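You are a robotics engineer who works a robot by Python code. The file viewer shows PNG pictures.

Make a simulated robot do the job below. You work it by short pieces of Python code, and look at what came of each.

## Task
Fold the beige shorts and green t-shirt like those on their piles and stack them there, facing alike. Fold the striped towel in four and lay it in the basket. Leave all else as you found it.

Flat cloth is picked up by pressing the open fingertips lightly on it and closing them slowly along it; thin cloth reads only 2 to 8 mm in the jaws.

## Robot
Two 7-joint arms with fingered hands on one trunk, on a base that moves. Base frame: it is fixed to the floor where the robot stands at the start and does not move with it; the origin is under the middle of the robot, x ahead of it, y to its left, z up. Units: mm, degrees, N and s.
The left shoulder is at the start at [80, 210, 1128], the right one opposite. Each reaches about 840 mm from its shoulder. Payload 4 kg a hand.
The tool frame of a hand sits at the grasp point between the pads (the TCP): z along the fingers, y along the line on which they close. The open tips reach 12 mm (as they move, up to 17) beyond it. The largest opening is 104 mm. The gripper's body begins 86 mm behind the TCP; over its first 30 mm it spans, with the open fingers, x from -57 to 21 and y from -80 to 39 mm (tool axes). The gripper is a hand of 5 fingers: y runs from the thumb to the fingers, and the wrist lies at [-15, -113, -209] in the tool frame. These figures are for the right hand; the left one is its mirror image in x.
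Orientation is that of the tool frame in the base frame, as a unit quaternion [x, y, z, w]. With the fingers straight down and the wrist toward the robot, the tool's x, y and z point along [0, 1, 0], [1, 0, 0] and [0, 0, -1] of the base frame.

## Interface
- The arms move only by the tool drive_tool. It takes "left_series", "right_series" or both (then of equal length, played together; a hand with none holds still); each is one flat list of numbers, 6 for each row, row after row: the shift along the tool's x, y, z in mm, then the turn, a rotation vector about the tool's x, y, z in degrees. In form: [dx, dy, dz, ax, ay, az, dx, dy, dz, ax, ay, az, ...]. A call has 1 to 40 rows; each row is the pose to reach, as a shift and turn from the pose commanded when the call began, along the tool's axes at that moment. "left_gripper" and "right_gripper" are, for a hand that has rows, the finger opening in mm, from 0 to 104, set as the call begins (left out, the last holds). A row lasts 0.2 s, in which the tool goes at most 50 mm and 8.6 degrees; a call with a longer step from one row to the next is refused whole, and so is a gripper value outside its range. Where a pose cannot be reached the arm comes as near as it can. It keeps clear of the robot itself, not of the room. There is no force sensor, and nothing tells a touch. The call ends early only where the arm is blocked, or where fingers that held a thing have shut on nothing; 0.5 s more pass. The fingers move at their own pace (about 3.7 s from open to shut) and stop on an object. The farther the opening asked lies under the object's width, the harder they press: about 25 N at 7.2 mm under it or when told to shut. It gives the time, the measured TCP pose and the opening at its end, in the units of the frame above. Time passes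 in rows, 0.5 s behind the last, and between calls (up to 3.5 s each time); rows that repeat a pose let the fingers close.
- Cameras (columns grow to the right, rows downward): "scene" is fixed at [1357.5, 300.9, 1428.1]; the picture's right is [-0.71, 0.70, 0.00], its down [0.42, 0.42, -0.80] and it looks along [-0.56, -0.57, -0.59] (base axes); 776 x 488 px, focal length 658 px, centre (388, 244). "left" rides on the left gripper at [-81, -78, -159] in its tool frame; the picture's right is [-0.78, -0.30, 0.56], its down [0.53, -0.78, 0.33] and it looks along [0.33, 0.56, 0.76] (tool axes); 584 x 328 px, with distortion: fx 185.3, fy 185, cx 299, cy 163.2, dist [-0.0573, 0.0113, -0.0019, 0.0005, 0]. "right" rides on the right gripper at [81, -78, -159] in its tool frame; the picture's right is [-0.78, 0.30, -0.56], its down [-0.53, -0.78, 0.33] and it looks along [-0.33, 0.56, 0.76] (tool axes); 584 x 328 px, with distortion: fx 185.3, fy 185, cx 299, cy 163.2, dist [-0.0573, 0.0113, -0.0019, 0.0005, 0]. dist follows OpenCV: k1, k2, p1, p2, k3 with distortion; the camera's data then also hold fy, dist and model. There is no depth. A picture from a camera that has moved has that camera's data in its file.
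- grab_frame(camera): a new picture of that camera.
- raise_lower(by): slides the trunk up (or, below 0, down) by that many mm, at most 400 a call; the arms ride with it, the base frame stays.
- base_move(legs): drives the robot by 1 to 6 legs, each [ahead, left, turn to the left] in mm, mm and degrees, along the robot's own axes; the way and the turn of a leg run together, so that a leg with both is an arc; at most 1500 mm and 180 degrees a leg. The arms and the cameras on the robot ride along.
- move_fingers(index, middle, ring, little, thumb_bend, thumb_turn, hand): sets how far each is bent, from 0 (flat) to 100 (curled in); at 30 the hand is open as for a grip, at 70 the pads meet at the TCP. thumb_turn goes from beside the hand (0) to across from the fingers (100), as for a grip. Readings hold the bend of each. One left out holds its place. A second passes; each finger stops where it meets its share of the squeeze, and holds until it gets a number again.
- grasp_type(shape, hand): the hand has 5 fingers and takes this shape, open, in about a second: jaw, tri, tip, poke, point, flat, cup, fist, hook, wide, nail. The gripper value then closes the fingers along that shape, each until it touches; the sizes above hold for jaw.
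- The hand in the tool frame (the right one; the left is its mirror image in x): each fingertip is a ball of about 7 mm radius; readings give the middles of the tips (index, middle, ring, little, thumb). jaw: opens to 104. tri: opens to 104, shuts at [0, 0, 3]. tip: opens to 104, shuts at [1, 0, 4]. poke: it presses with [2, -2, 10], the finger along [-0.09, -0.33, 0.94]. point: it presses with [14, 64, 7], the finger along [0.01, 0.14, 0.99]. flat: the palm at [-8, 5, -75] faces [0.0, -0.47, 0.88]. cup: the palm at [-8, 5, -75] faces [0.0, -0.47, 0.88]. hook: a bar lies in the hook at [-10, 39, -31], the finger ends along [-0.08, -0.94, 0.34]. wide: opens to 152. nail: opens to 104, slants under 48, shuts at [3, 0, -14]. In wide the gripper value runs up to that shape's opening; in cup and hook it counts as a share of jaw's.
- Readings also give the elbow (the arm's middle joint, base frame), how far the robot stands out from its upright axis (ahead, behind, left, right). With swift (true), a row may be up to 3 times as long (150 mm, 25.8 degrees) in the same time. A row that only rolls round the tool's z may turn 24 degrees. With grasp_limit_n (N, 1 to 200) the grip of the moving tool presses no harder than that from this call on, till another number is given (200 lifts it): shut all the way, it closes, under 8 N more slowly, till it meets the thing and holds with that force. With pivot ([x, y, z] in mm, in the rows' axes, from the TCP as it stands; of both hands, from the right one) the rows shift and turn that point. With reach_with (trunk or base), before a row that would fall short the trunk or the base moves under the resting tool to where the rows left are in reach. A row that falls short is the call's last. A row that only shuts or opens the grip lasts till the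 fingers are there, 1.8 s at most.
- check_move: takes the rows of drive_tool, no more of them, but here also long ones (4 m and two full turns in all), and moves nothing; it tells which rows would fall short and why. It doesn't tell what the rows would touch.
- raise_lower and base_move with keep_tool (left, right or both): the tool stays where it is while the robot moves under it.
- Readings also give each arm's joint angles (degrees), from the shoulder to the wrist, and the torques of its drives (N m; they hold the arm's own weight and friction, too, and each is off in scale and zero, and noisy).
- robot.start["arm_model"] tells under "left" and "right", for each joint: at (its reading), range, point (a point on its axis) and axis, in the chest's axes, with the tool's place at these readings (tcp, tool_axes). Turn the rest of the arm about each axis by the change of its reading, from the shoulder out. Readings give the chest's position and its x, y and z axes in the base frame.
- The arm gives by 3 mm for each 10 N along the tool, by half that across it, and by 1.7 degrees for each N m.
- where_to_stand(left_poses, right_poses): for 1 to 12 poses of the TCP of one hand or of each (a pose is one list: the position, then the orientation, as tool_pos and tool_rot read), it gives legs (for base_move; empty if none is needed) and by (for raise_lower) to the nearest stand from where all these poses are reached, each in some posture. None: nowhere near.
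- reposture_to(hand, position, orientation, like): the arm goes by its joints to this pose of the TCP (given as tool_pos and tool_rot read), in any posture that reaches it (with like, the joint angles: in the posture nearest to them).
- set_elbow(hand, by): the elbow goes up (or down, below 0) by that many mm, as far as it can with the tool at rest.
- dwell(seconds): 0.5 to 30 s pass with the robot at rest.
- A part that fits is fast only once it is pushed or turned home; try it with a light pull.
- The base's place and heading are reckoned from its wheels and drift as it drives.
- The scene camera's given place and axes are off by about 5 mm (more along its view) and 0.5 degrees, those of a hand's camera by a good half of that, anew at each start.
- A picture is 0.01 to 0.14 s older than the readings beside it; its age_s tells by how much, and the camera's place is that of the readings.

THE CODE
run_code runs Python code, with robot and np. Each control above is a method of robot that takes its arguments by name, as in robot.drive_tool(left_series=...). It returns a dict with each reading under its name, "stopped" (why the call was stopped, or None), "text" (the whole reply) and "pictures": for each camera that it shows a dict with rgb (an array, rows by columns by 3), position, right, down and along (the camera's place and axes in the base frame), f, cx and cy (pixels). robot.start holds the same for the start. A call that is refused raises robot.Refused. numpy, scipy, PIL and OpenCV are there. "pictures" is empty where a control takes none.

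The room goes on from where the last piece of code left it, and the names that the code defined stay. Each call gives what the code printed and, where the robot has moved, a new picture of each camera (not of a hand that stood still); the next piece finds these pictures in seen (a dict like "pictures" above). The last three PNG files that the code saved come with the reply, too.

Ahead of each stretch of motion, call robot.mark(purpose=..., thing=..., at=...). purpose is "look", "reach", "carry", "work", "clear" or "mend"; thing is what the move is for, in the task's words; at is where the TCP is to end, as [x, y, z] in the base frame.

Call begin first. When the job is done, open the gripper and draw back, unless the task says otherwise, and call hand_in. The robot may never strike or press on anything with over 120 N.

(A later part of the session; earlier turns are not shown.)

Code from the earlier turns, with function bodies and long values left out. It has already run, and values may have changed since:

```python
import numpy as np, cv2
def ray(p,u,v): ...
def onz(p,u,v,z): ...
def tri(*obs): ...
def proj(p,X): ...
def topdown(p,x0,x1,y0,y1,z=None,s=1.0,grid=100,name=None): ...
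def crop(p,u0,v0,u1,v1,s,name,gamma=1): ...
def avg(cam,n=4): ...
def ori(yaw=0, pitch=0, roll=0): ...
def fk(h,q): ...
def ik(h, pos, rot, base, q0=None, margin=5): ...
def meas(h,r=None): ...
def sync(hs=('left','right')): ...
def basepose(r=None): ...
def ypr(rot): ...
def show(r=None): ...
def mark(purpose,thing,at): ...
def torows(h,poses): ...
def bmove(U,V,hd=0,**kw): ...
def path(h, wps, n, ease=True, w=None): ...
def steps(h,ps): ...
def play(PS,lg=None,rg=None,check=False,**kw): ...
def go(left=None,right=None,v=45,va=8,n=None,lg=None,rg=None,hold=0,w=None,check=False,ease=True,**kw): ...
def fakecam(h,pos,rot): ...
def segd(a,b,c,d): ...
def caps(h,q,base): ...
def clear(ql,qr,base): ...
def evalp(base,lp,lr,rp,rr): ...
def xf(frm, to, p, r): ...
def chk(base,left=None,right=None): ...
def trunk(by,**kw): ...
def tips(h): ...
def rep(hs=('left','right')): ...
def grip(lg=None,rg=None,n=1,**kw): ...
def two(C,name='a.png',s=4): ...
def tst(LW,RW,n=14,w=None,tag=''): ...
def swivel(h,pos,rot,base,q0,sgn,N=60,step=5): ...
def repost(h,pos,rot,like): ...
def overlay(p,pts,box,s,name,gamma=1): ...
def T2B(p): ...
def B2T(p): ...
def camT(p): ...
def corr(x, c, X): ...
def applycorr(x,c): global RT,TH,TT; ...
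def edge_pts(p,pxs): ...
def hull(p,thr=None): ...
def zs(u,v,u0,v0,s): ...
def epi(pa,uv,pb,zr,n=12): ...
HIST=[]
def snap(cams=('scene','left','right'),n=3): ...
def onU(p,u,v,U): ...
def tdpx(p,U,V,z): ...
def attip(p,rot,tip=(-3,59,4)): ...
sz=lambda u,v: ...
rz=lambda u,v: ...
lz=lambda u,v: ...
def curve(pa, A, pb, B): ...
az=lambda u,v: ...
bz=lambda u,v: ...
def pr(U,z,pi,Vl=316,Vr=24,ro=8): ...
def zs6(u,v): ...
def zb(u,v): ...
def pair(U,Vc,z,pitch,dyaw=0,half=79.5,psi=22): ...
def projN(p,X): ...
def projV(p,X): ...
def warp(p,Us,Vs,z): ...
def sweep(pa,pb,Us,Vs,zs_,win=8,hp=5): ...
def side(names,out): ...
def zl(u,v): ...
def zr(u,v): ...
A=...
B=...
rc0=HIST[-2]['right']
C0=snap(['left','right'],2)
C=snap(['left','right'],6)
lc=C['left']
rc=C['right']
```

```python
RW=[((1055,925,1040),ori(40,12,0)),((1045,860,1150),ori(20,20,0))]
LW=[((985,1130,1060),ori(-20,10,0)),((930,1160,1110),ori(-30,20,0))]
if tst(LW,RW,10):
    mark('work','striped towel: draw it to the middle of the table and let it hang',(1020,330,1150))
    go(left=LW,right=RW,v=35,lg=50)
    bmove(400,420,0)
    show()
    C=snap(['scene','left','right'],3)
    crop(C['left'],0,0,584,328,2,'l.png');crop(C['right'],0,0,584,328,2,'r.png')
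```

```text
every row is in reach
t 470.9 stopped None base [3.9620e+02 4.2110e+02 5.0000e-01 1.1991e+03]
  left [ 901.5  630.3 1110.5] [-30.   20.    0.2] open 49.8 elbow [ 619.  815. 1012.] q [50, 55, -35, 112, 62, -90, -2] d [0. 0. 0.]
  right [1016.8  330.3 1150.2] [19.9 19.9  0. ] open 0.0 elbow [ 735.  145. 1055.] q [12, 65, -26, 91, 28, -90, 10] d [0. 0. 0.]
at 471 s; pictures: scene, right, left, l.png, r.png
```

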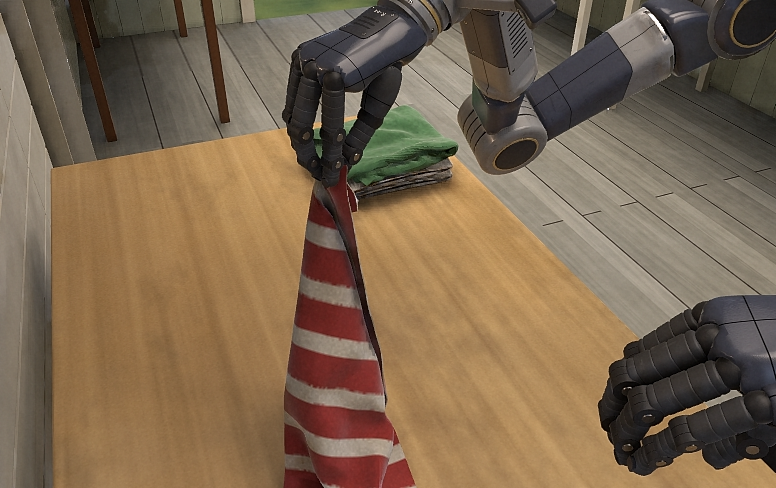

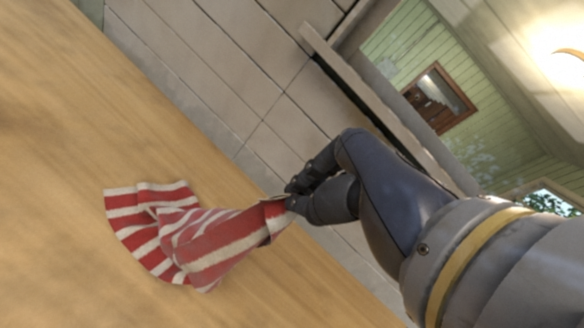

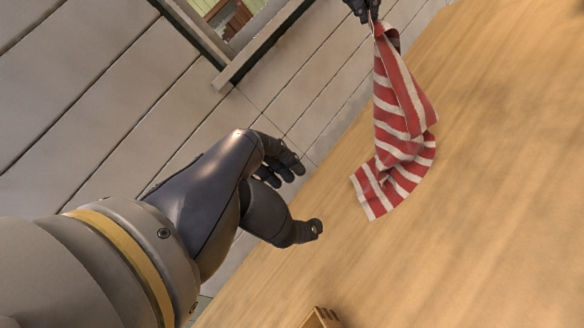

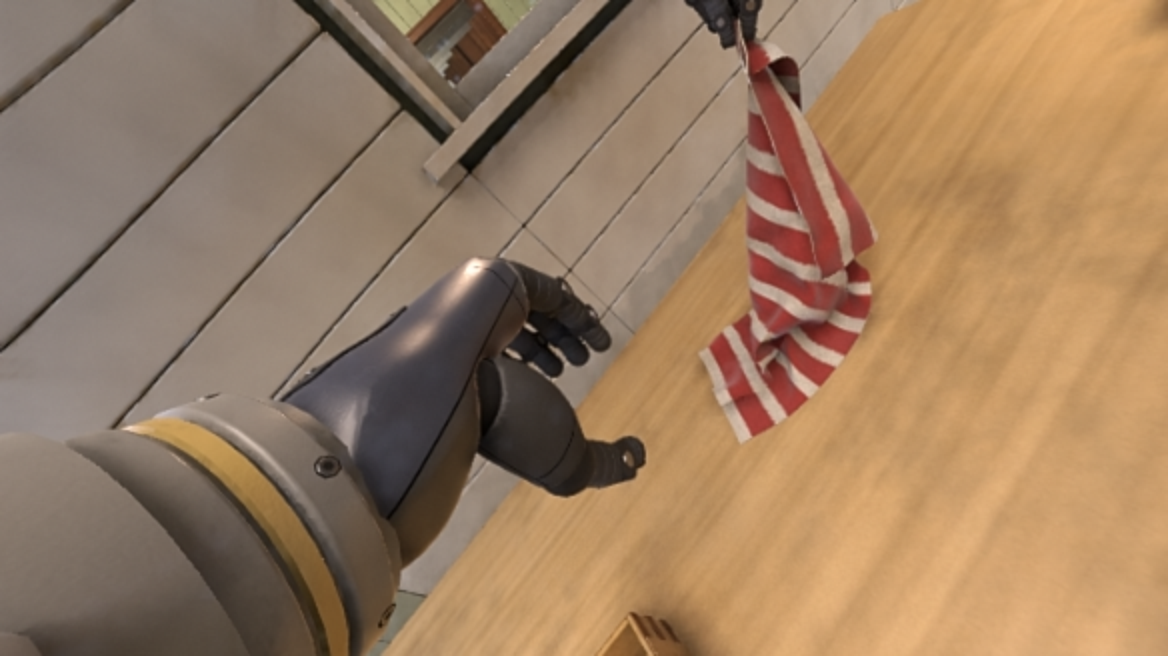

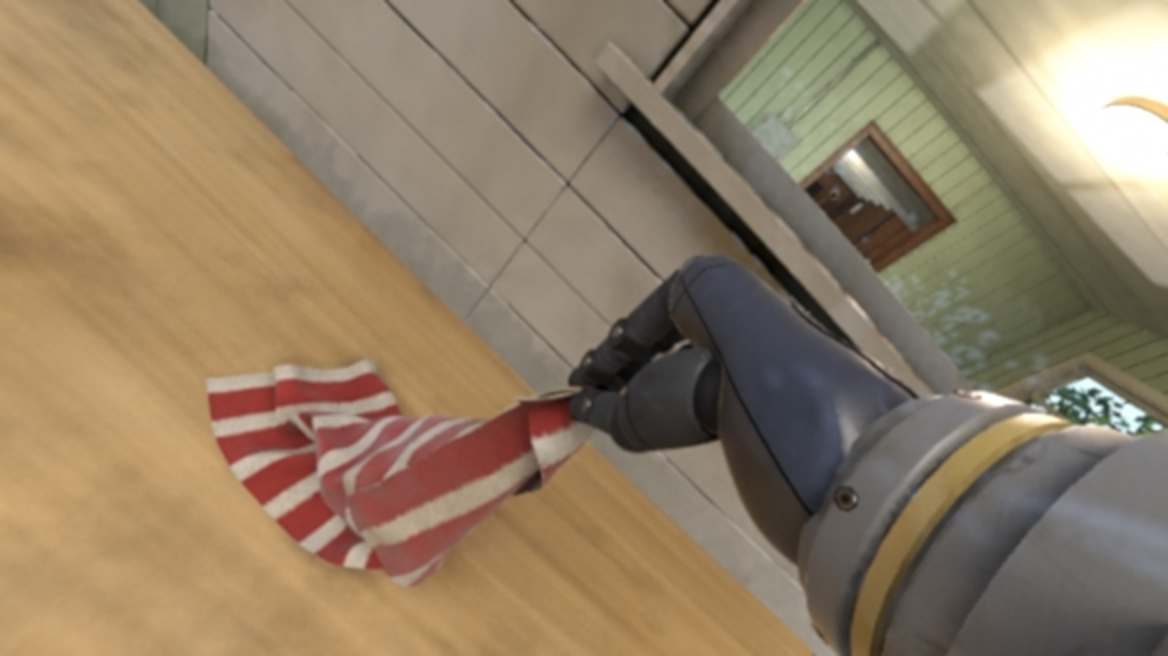

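```python
mark('work','striped towel: let it hang',(900,330,1385))
trunk(150)
LW=[((830,600,1170),ori(-45,25,0))]
RW=[((900,330,1385),ori(20,35,0))]
if tst(LW,RW,8):
    go(left=LW,right=RW,v=25)
robot.dwell(seconds=1.0)
show()
C=snap(['scene','left','right'],4)
crop(C['left'],260,0,584,328,3,'l.png');crop(C['right'],40,120,340,328,3.5,'r.png')
crop(C['scene'],330,0,630,488,2.2,'b.png',1.3)
```

```text
every row is in reach
t 476.6 stopped None base [3.9610e+02 4.2100e+02 5.0000e-01 1.3485e+03]
  left [ 829.2  599.3 1171. ] [-44.9  25.1   0.1] open 49.8 elbow [ 522.  737. 1072.] q [61, 26, -39, 122, 68, -90, -30] d [-0.8 -0.7  1. ]
  right [ 899.1  330.  1384.8] [20.  35.1  0.3] open 0.0 elbow [ 737.  142. 1210.] q [13, 66, -21, 120, 29, -103, 20] d [-0.9  0.  -0.2]
at 482 s; pictures: scene, right, left, l.png, r.png, b.png
```

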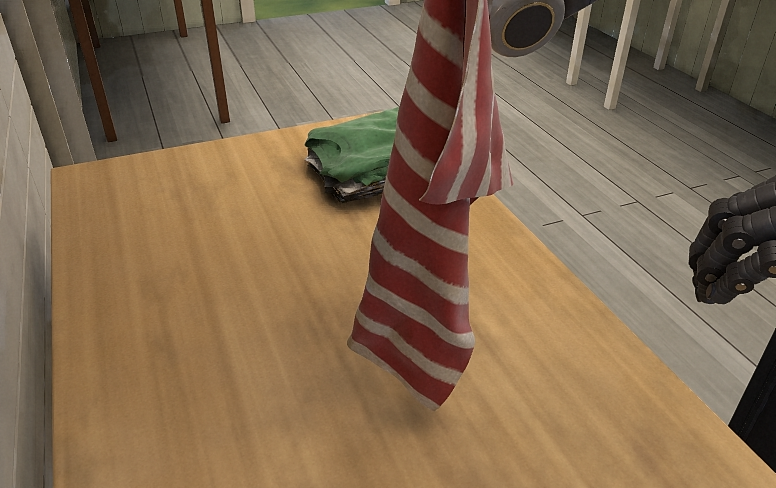

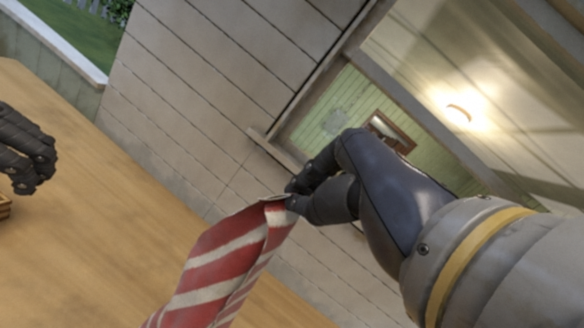

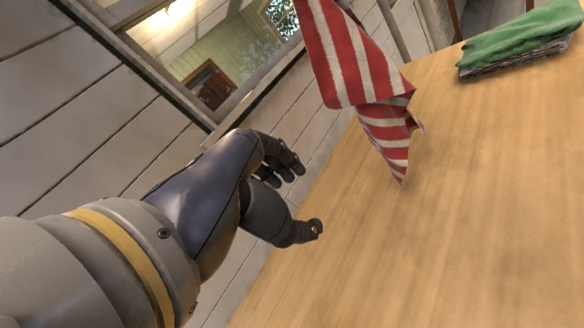

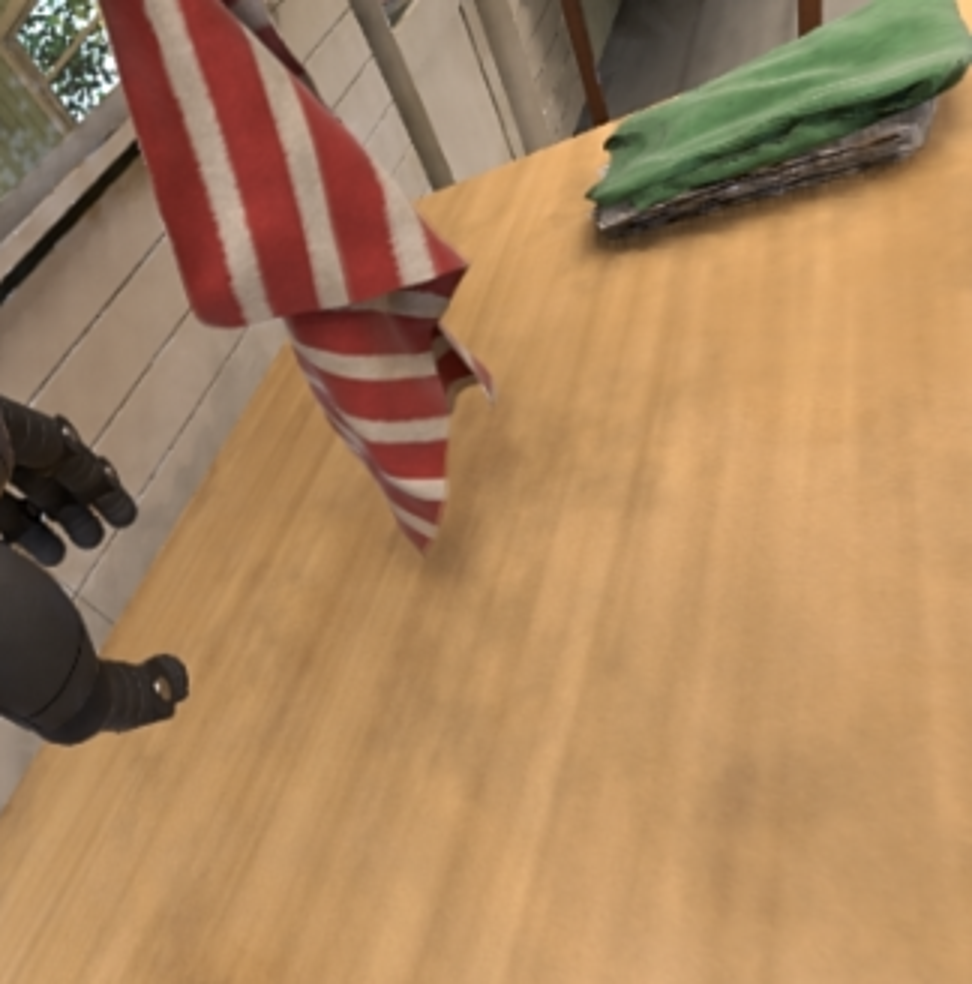

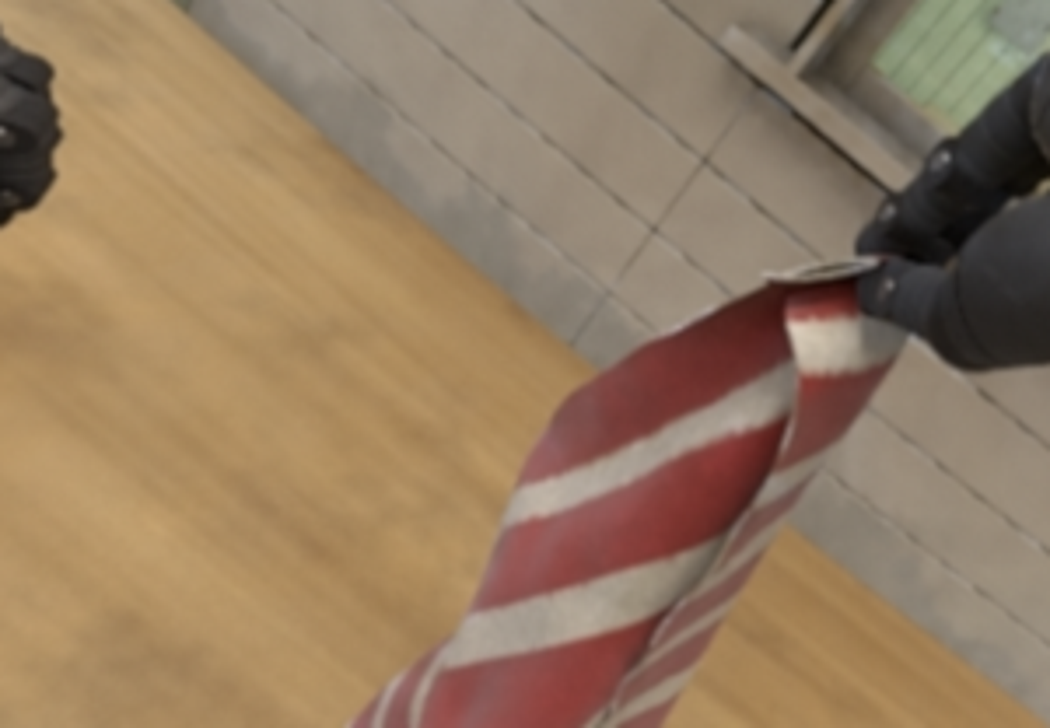

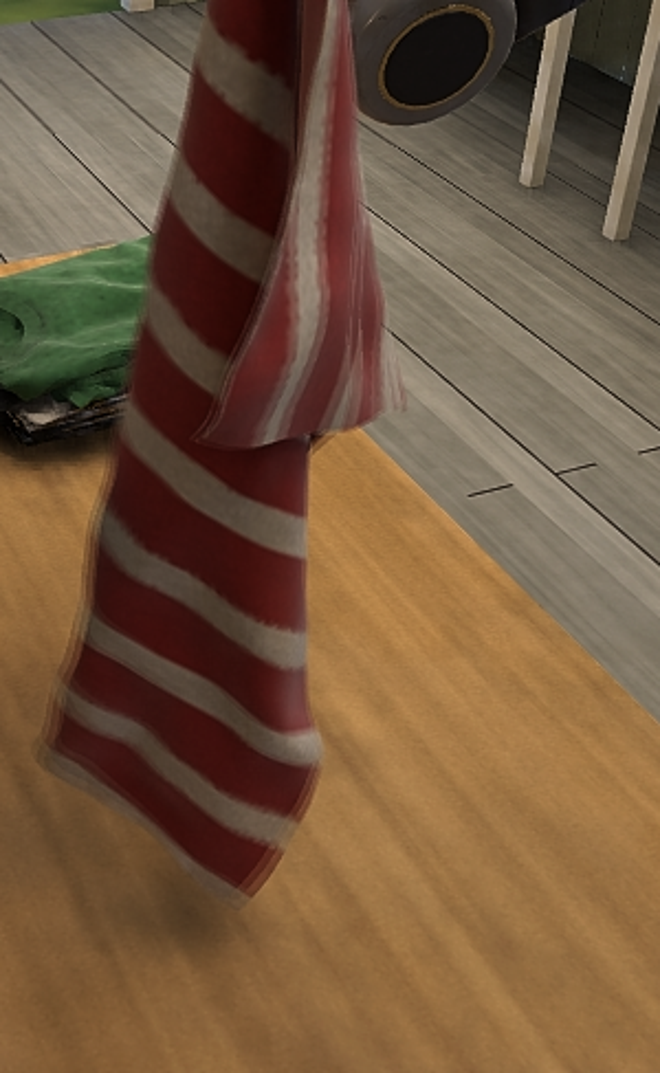

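```python
C=snap(['scene','left','right'],4)
sc=C['scene'];lc=C['left'];rc=C['right']
crop(sc,390,70,540,230,6,'b.png',1.3);crop(lc,290,0,440,150,6,'l.png',1.1)
print(tri((sc,438,409),(lc,401,184)))
print(tri((sc,512,185),(lc,416,89)))
for z in range(1040,1180,20):
    X=onz(sc,421,199,z);print(z,X.round(0),np.round(proj(lc,X),0),np.round(proj(rc,X),0))
```

```text
(array([916.52046597, 371.46074525, 854.74238611]), [1.1608434165674284, 1.160843416567485])
(array([ 821.08407712,  317.3722023 , 1088.39566147]), [0.3037628789588687, 0.30376287895886683])
1040 [ 881.  237. 1040.] [405.  92.] [207. 377.]
1060 [ 895.  266. 1060.] [392.  94.] [204. 352.]
1080 [ 909.  294. 1080.] [378.  97.] [202. 327.]
1100 [ 923.  322. 1100.] [364.  99.] [200. 304.]
1120 [ 936.  350. 1120.] [349. 102.] [198. 281.]
1140 [ 950.  378. 1140.] [333. 105.] [196. 259.]
1160 [ 964.  407. 1160.] [316. 109.] [194. 238.]
at 482 s; pictures: b.png, l.png
```

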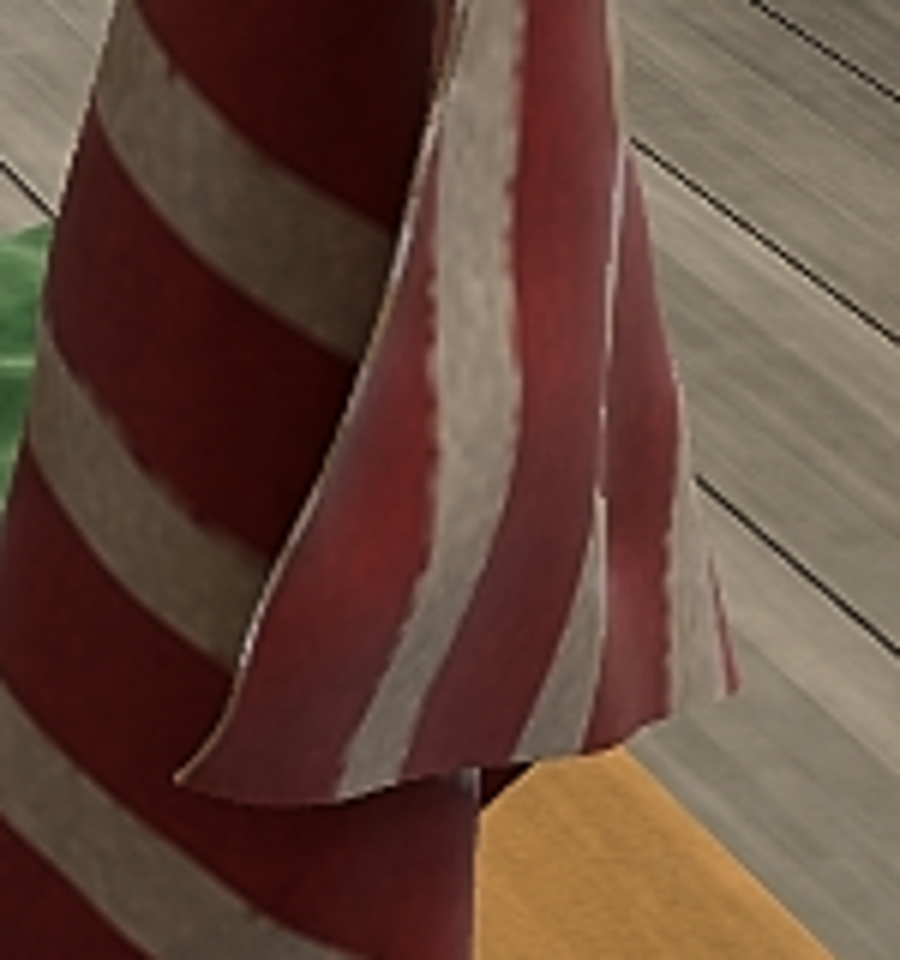

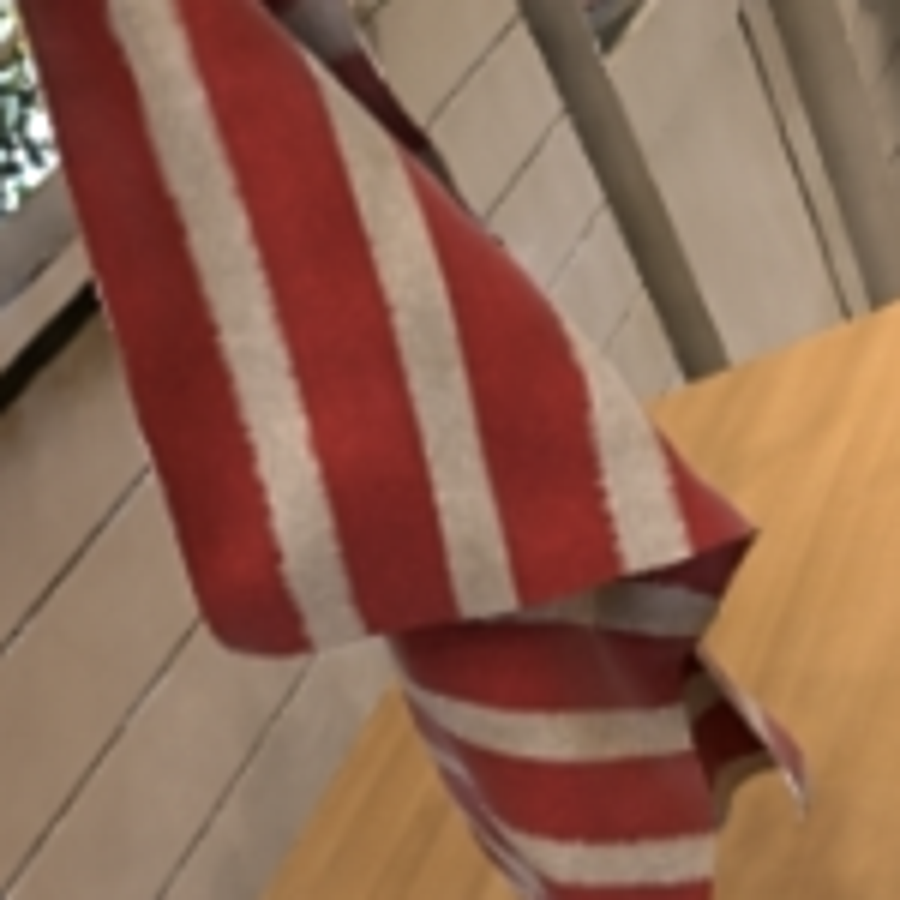

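```python
def zb(u,v): return (390+u/6-0.42,70+v/6-0.42)
def zl(u,v): return (290+u/6-0.42,v/6-0.42)
for a,b in [((175,780),(215,632)),((337,797),(312,650)),((405,785),(368,635)),((515,757),(462,620)),((583,750),(520,608)),((668,718),(622,573)),((725,695),(692,553))]:
    print(tri((sc,*zb(*a)),(lc,*zl(*b))))
A=[zb(*p) for p in [(178,778),(225,715),(250,620),(300,510),(360,380),(410,220),(440,90)]]
B=[zl(*p) for p in [(215,632),(195,590),(160,480),(120,360),(90,260),(55,130),(25,20)]]
_=curve(sc,A,lc,B)
# odometry check: fingertip in scene
print(tips('left').round(0)); overlay(sc,list(tips('left')),(660,150,776,330),5,'a.png')
```

```text
(array([ 957.11333004,  388.11871297, 1149.1743205 ]), [1.8950713902857457, 1.8950713902854042])
(array([ 928.94376054,  382.21468008, 1132.16328985]), [1.361208862706771, 1.3612088627067407])
(array([ 913.76028724,  373.7753491 , 1126.09229915]), [0.7498023570509653, 0.7498023570510944])
(array([ 888.71956893,  362.0606103 , 1116.45006709]), [1.9379107338608728, 1.9379107338612813])
(array([ 873.42195018,  355.97595854, 1110.92771563]), [1.5081697808769259, 1.5081697808769596])
(array([ 849.07015772,  340.74270716, 1103.10329244]), [0.6165217937182624, 0.6165217937182307])
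(array([ 832.74361485,  331.75095853, 1098.17598088]), [0.8013859794546472, 0.8013859794547765])
[419. 199.] [ 957.  388. 1149.] 1.8
[427. 189.] [ 951.  391. 1157.] 0.1
[431. 173.] [ 948.  391. 1170.] 0.4
[440. 155.] [ 942.  391. 1185.] 0.1
[450. 133.] [ 934.  391. 1202.] 0.1
[458. 106.] [ 928.  389. 1221.] 0.1
[463.  85.] [ 924.  387. 1237.] 0.2
[[ 846.  573. 1181.]
 [ 858.  586. 1181.]
 [ 869.  599. 1185.]
 [ 878.  611. 1197.]
 [ 809.  620. 1154.]]
at 482 s; pictures: a.png
```

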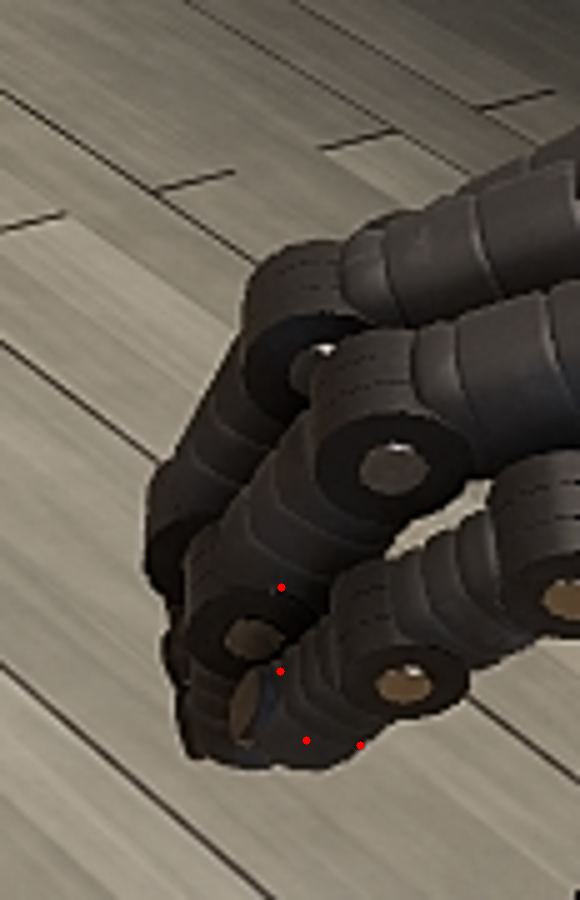

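```python
from scipy.spatial.transform import Rotation as Rot
def axes(o):
    return o.as_matrix() if hasattr(o,'as_matrix') else np.array(o)
print(type(ori(0)))
for yaw,roll in [(-80,-55),(-80,-45),(-70,-55),(-70,-45),(-80,-35)]:
    o=ori(yaw,8,roll);M=axes(o);G=np.array([940,386,1152.])
    print(yaw,roll,M[:,2].round(2),end=' ')
    tst([((930,520,1200),ori(-60,15,-25)),(G-75*M[:,2],o),(G,o)],None,20)
```

```text
<class 'scipy.spatial.transform._rotation.Rotation'>
-80 -55 [-0.79 -0.22 -0.57]  left hand would fall short: row 13, 14, 15, 16, 17, 18, 19, 20 (row 13: joint 4 at its end (1 is at the shoulder); short by 19.0 mm and 5.0 degrees; no clear posture reac
-80 -45 [-0.68 -0.22 -0.7 ]  left hand would fall short: row 13, 14, 15, 16, 17, 18, 19, 20 (row 13: joint 4 at its end (1 is at the shoulder); short by 3.0 mm and 1.0 degrees; no clear posture reach
-70 -55 [-0.74 -0.36 -0.57]  left hand would fall short: row 14, 15, 16, 17, 18, 19 (row 14: joint 4 at its end (1 is at the shoulder); short by 18.0 mm and 5.0 degrees; another posture of the arm re
-70 -45 [-0.63 -0.33 -0.7 ]  left hand would fall short: row 15, 16, 17 (row 15: joint 4 at its end (1 is at the shoulder); short by 11.0 mm and 3.0 degrees; another posture of the arm reaches the la
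-80 -35 [-0.55 -0.21 -0.81]  left hand would fall short: row 15, 16, 17 (row 15: joint 4 at its end (1 is at the shoulder); short by 9.0 mm and 3.0 degrees; another posture of the arm reaches the las
at 482 s; pictures: scene
```

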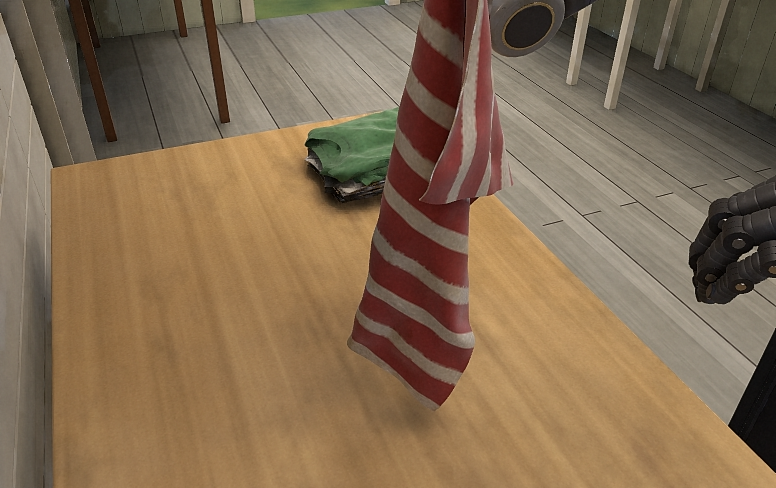

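```python
RW=[((900,330,1380),ori(48,35,0)),((900,330,1370),ori(76,35,0)),((900,330,1328),ori(76,35,0))]
LW=[((860,600,1175),ori(-40,18,-18)),((905,570,1170),ori(-32,10,-40)),((925,540,1160),ori(-27,8,-55))]
if tst(LW,RW,14):
    mark('reach','striped towel: turn its second corner to the left hand',(925,540,1160))
    go(left=LW,right=RW,v=25,va=5,lg=34)
    robot.dwell(seconds=1.5)
    show()
```

```text
every row is in reach
t 485.8 stopped None base [3.9620e+02 4.2110e+02 5.0000e-01 1.3489e+03]
  left [ 924.4  539.  1160.7] [-26.8   8.  -55.2] open 34.7 elbow [ 620.  755. 1118.] q [38, 43, -34, 78, 88, -85, -2] d [-0.6 -1.   0.7]
  right [ 899.4  329.8 1328.2] [75.9 35.  -0.2] open 0.0 elbow [ 712.  135. 1174.] q [17, 58, -5, 89, 82, -101, -34] d [-0.6 -0.2  0.2]
at 488 s; pictures: scene, right, left
```

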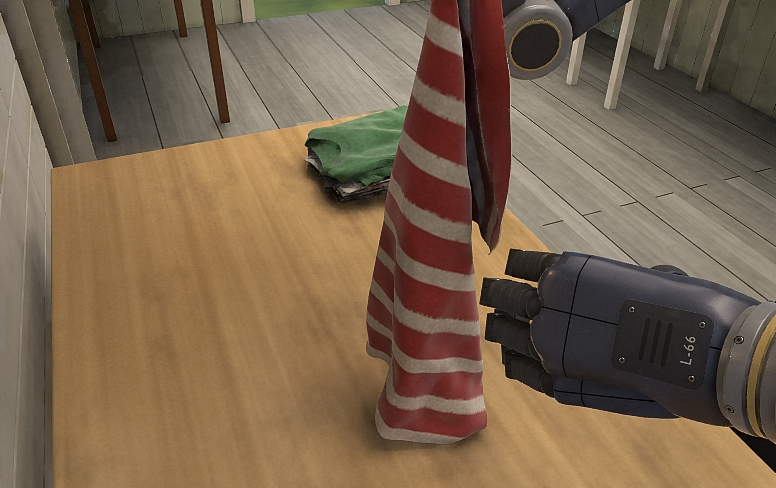

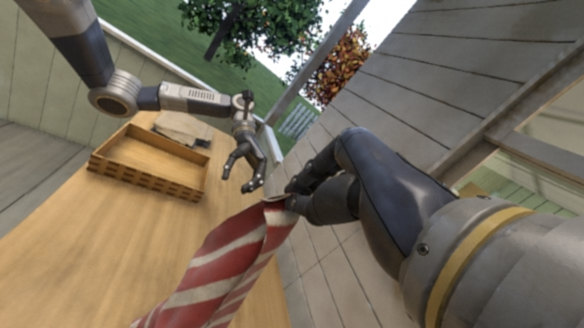

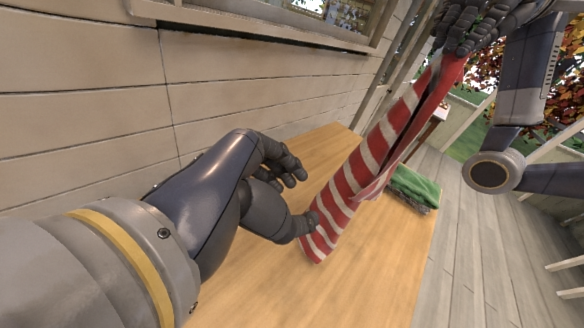

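```python
C=snap(['scene','left','right'],4)
sc=C['scene'];lc=C['left'];rc=C['right']
crop(sc,330,60,680,440,2.8,'b.png',1.3);crop(lc,200,0,520,328,3.2,'l.png',1.1);crop(rc,0,60,340,328,3,'r.png',1.1)
```

```text
at 488 s; pictures: b.png, l.png, r.png
```

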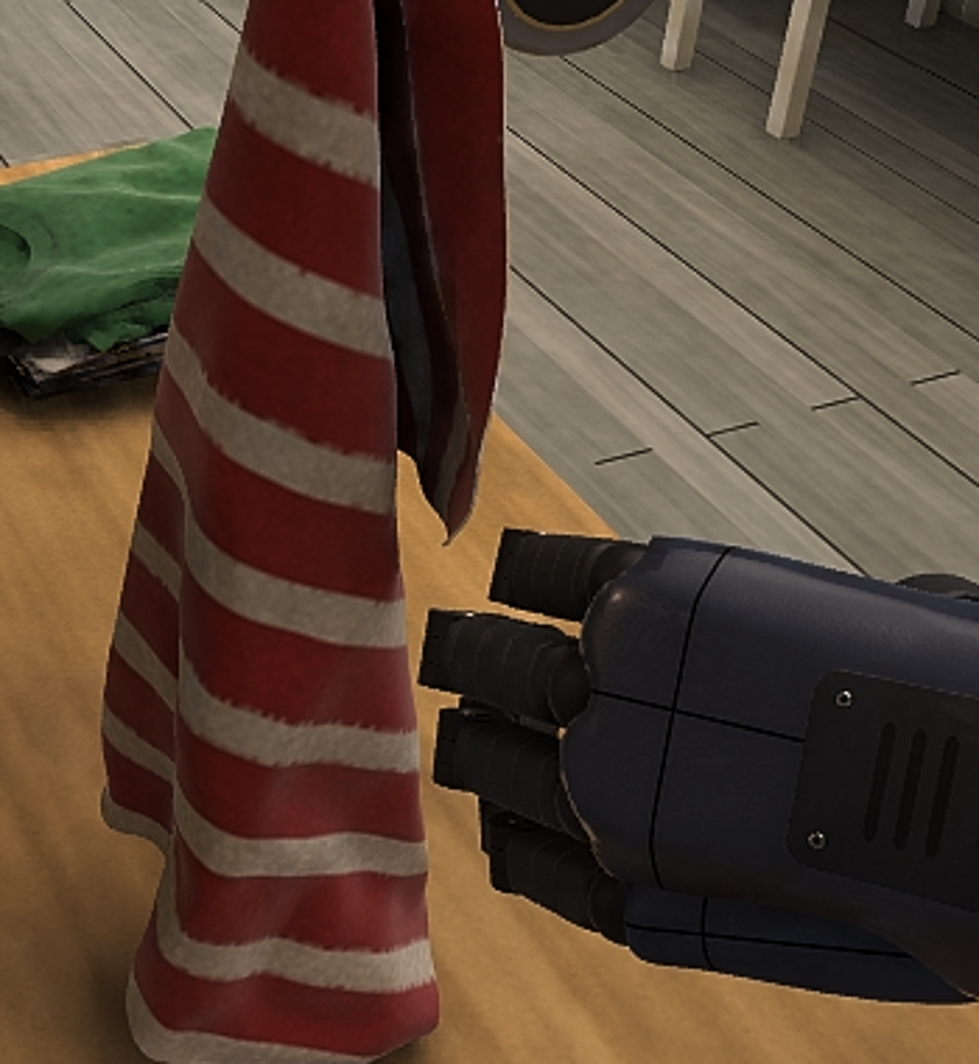

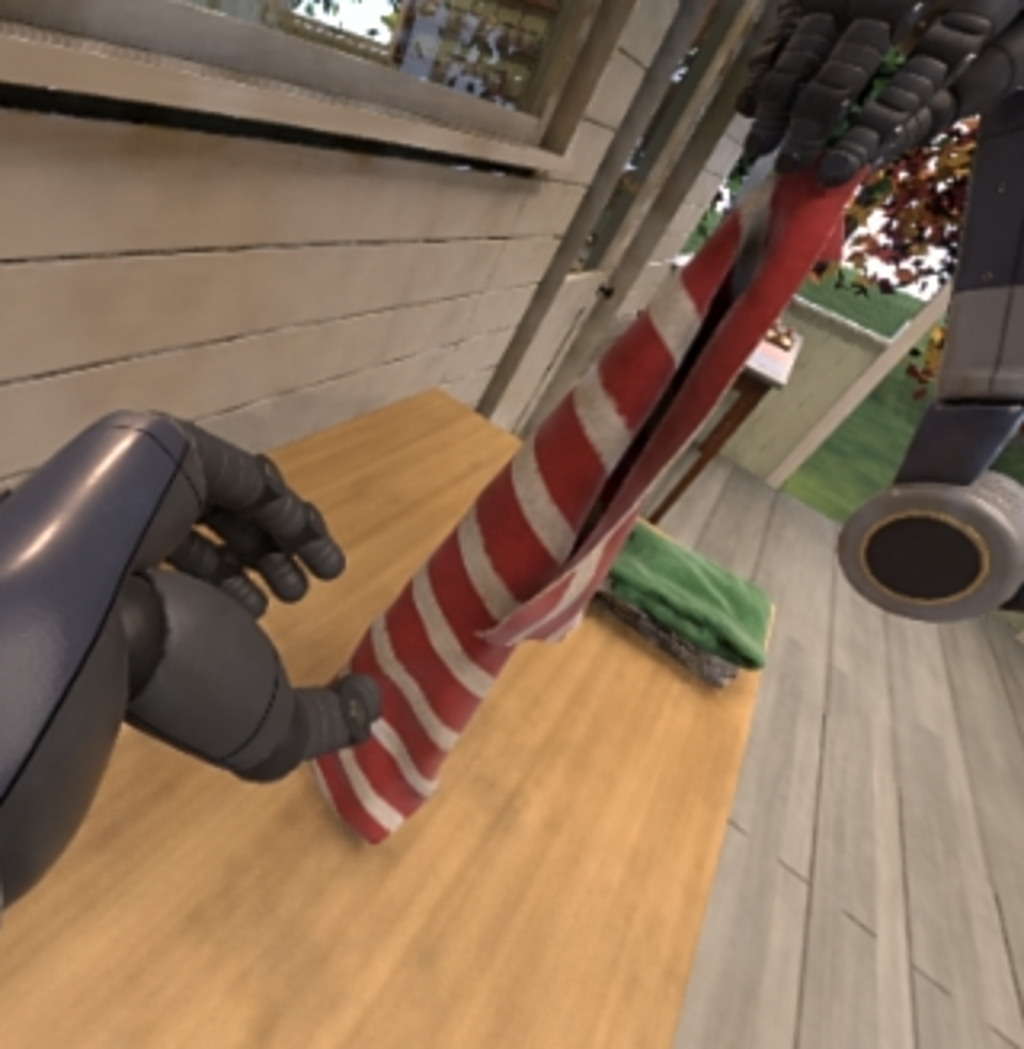

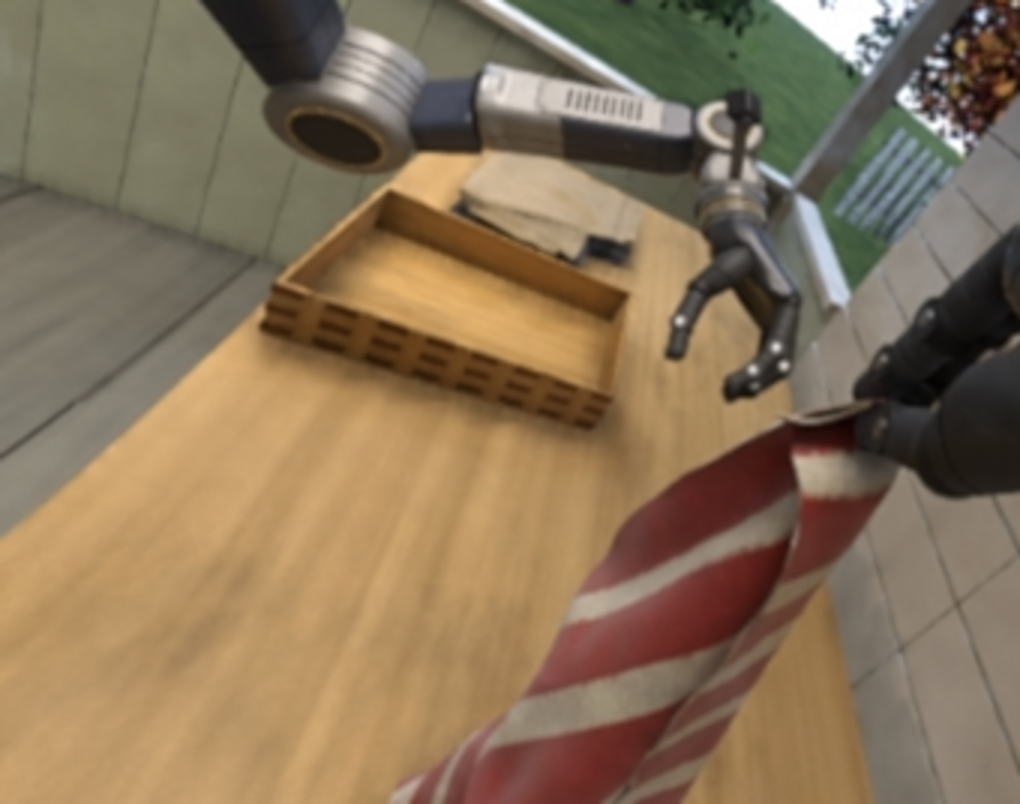

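```python
def zl(u,v): return (200+u/3.2-0.35,v/3.2-0.35)
def zb(u,v): return (330+u/2.8-0.32,60+v/2.8-0.32)
print('corner scene',onz(sc,51.5,167,800).round(0),'left',onz(lc,*zl(441,390),800).round(0))
print('near edge left',[onz(lc,*zl(*p),800).round(0) for p in [(775,610),(745,740),(715,870),(680,1040)]])
print('near edge scene',[onz(sc,*p,800).round(0) for p in [(402,108),(530,231),(700,395)]])
print('far edge left',[onz(lc,*zl(*p),800).round(0) for p in [(441,390),(350,420),(270,450)]])
print('pile corner left',onz(lc,*zl(722,688),801).round(0),' scene earlier (634,-149)')
print('B',tri((sc,*zb(445,545)),(lc,*zl(476,634))))
l0=HIST[-2]['left']
crop(lc,325,160,400,215,12,'l.png',1.0);crop(sc,455,170,530,270,9,'b.png',1.6)
import inspect
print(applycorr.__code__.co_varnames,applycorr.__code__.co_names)
```

```text
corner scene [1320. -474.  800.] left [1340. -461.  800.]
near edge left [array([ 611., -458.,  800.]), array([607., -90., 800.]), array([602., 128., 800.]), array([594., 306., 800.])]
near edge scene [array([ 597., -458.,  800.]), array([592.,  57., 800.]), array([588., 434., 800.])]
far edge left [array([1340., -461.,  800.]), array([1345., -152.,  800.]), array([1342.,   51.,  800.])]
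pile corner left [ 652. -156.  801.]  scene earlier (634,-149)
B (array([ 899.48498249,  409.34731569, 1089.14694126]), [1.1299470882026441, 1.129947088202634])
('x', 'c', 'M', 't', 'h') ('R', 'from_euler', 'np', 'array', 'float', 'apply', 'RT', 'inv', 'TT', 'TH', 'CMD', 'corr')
at 488 s; pictures: l.png, b.png
```

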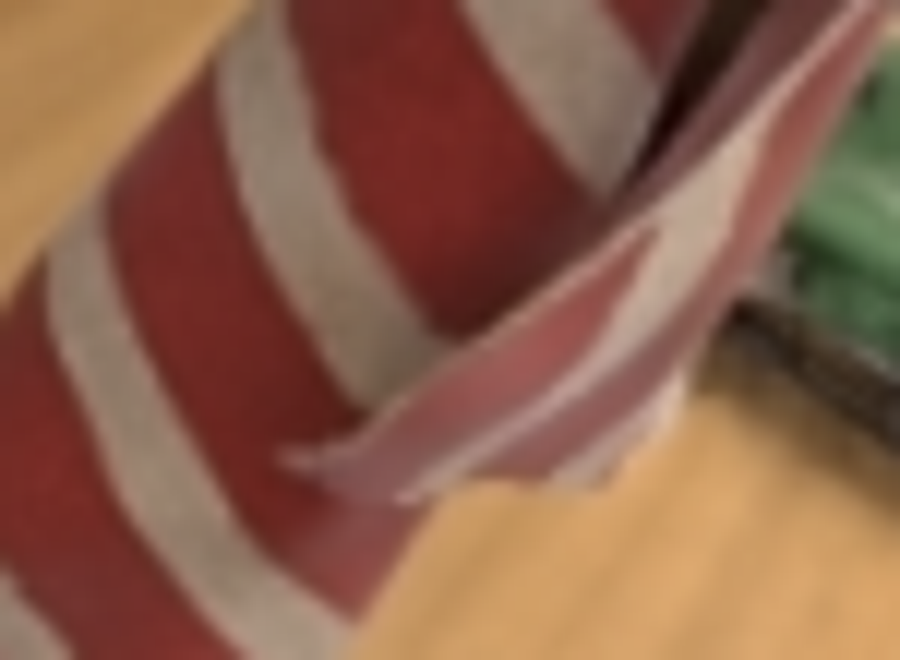

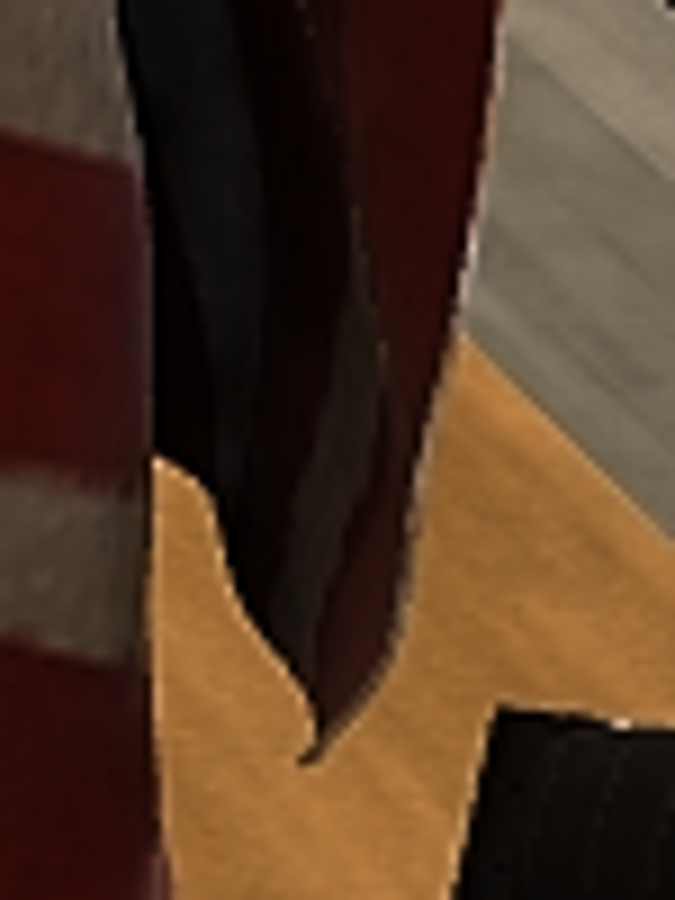

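```python
oB=ori(-22,8,-58);MB=oB.as_matrix()
G=np.array([891,395,1097.])
pre=G-55*MB[:,2]
print(pre.round(0))
lA=lc
if tst([(pre,oB),(G,oB)],None,10):
    mark('reach','striped towel: second corner',tuple(G))
    go(left=[(pre,oB)],v=28)
    show()
    C=snap(['scene','left','right'],4)
    sc=C['scene'];lc=C['left'];rc=C['right']
    crop(lc,250,120,410,260,6.5,'l.png',1.0);crop(sc,420,150,620,350,5,'b.png',1.6);crop(rc,120,170,300,328,5,'r.png',1.0)
```

```text
[ 905.  440. 1126.]
 every row is in reach
t 489.7 stopped None base [3.9620e+02 4.2110e+02 5.0000e-01 1.3489e+03]
  left [ 904.2  438.5 1126.7] [-22.    7.8 -58. ] open 34.7 elbow [ 586.  712. 1082.] q [32, 30, -39, 88, 78, -70, 6] d [-0.5 -1.3  0.8]
  right [ 899.6  329.6 1328.2] [75.9 35.  -0.1] open 0.0 elbow [ 712.  135. 1174.] q [17, 58, -5, 89, 82, -101, -34] d [-0.4 -0.4  0.2]
at 490 s; pictures: scene, left, l.png, b.png, r.png
```

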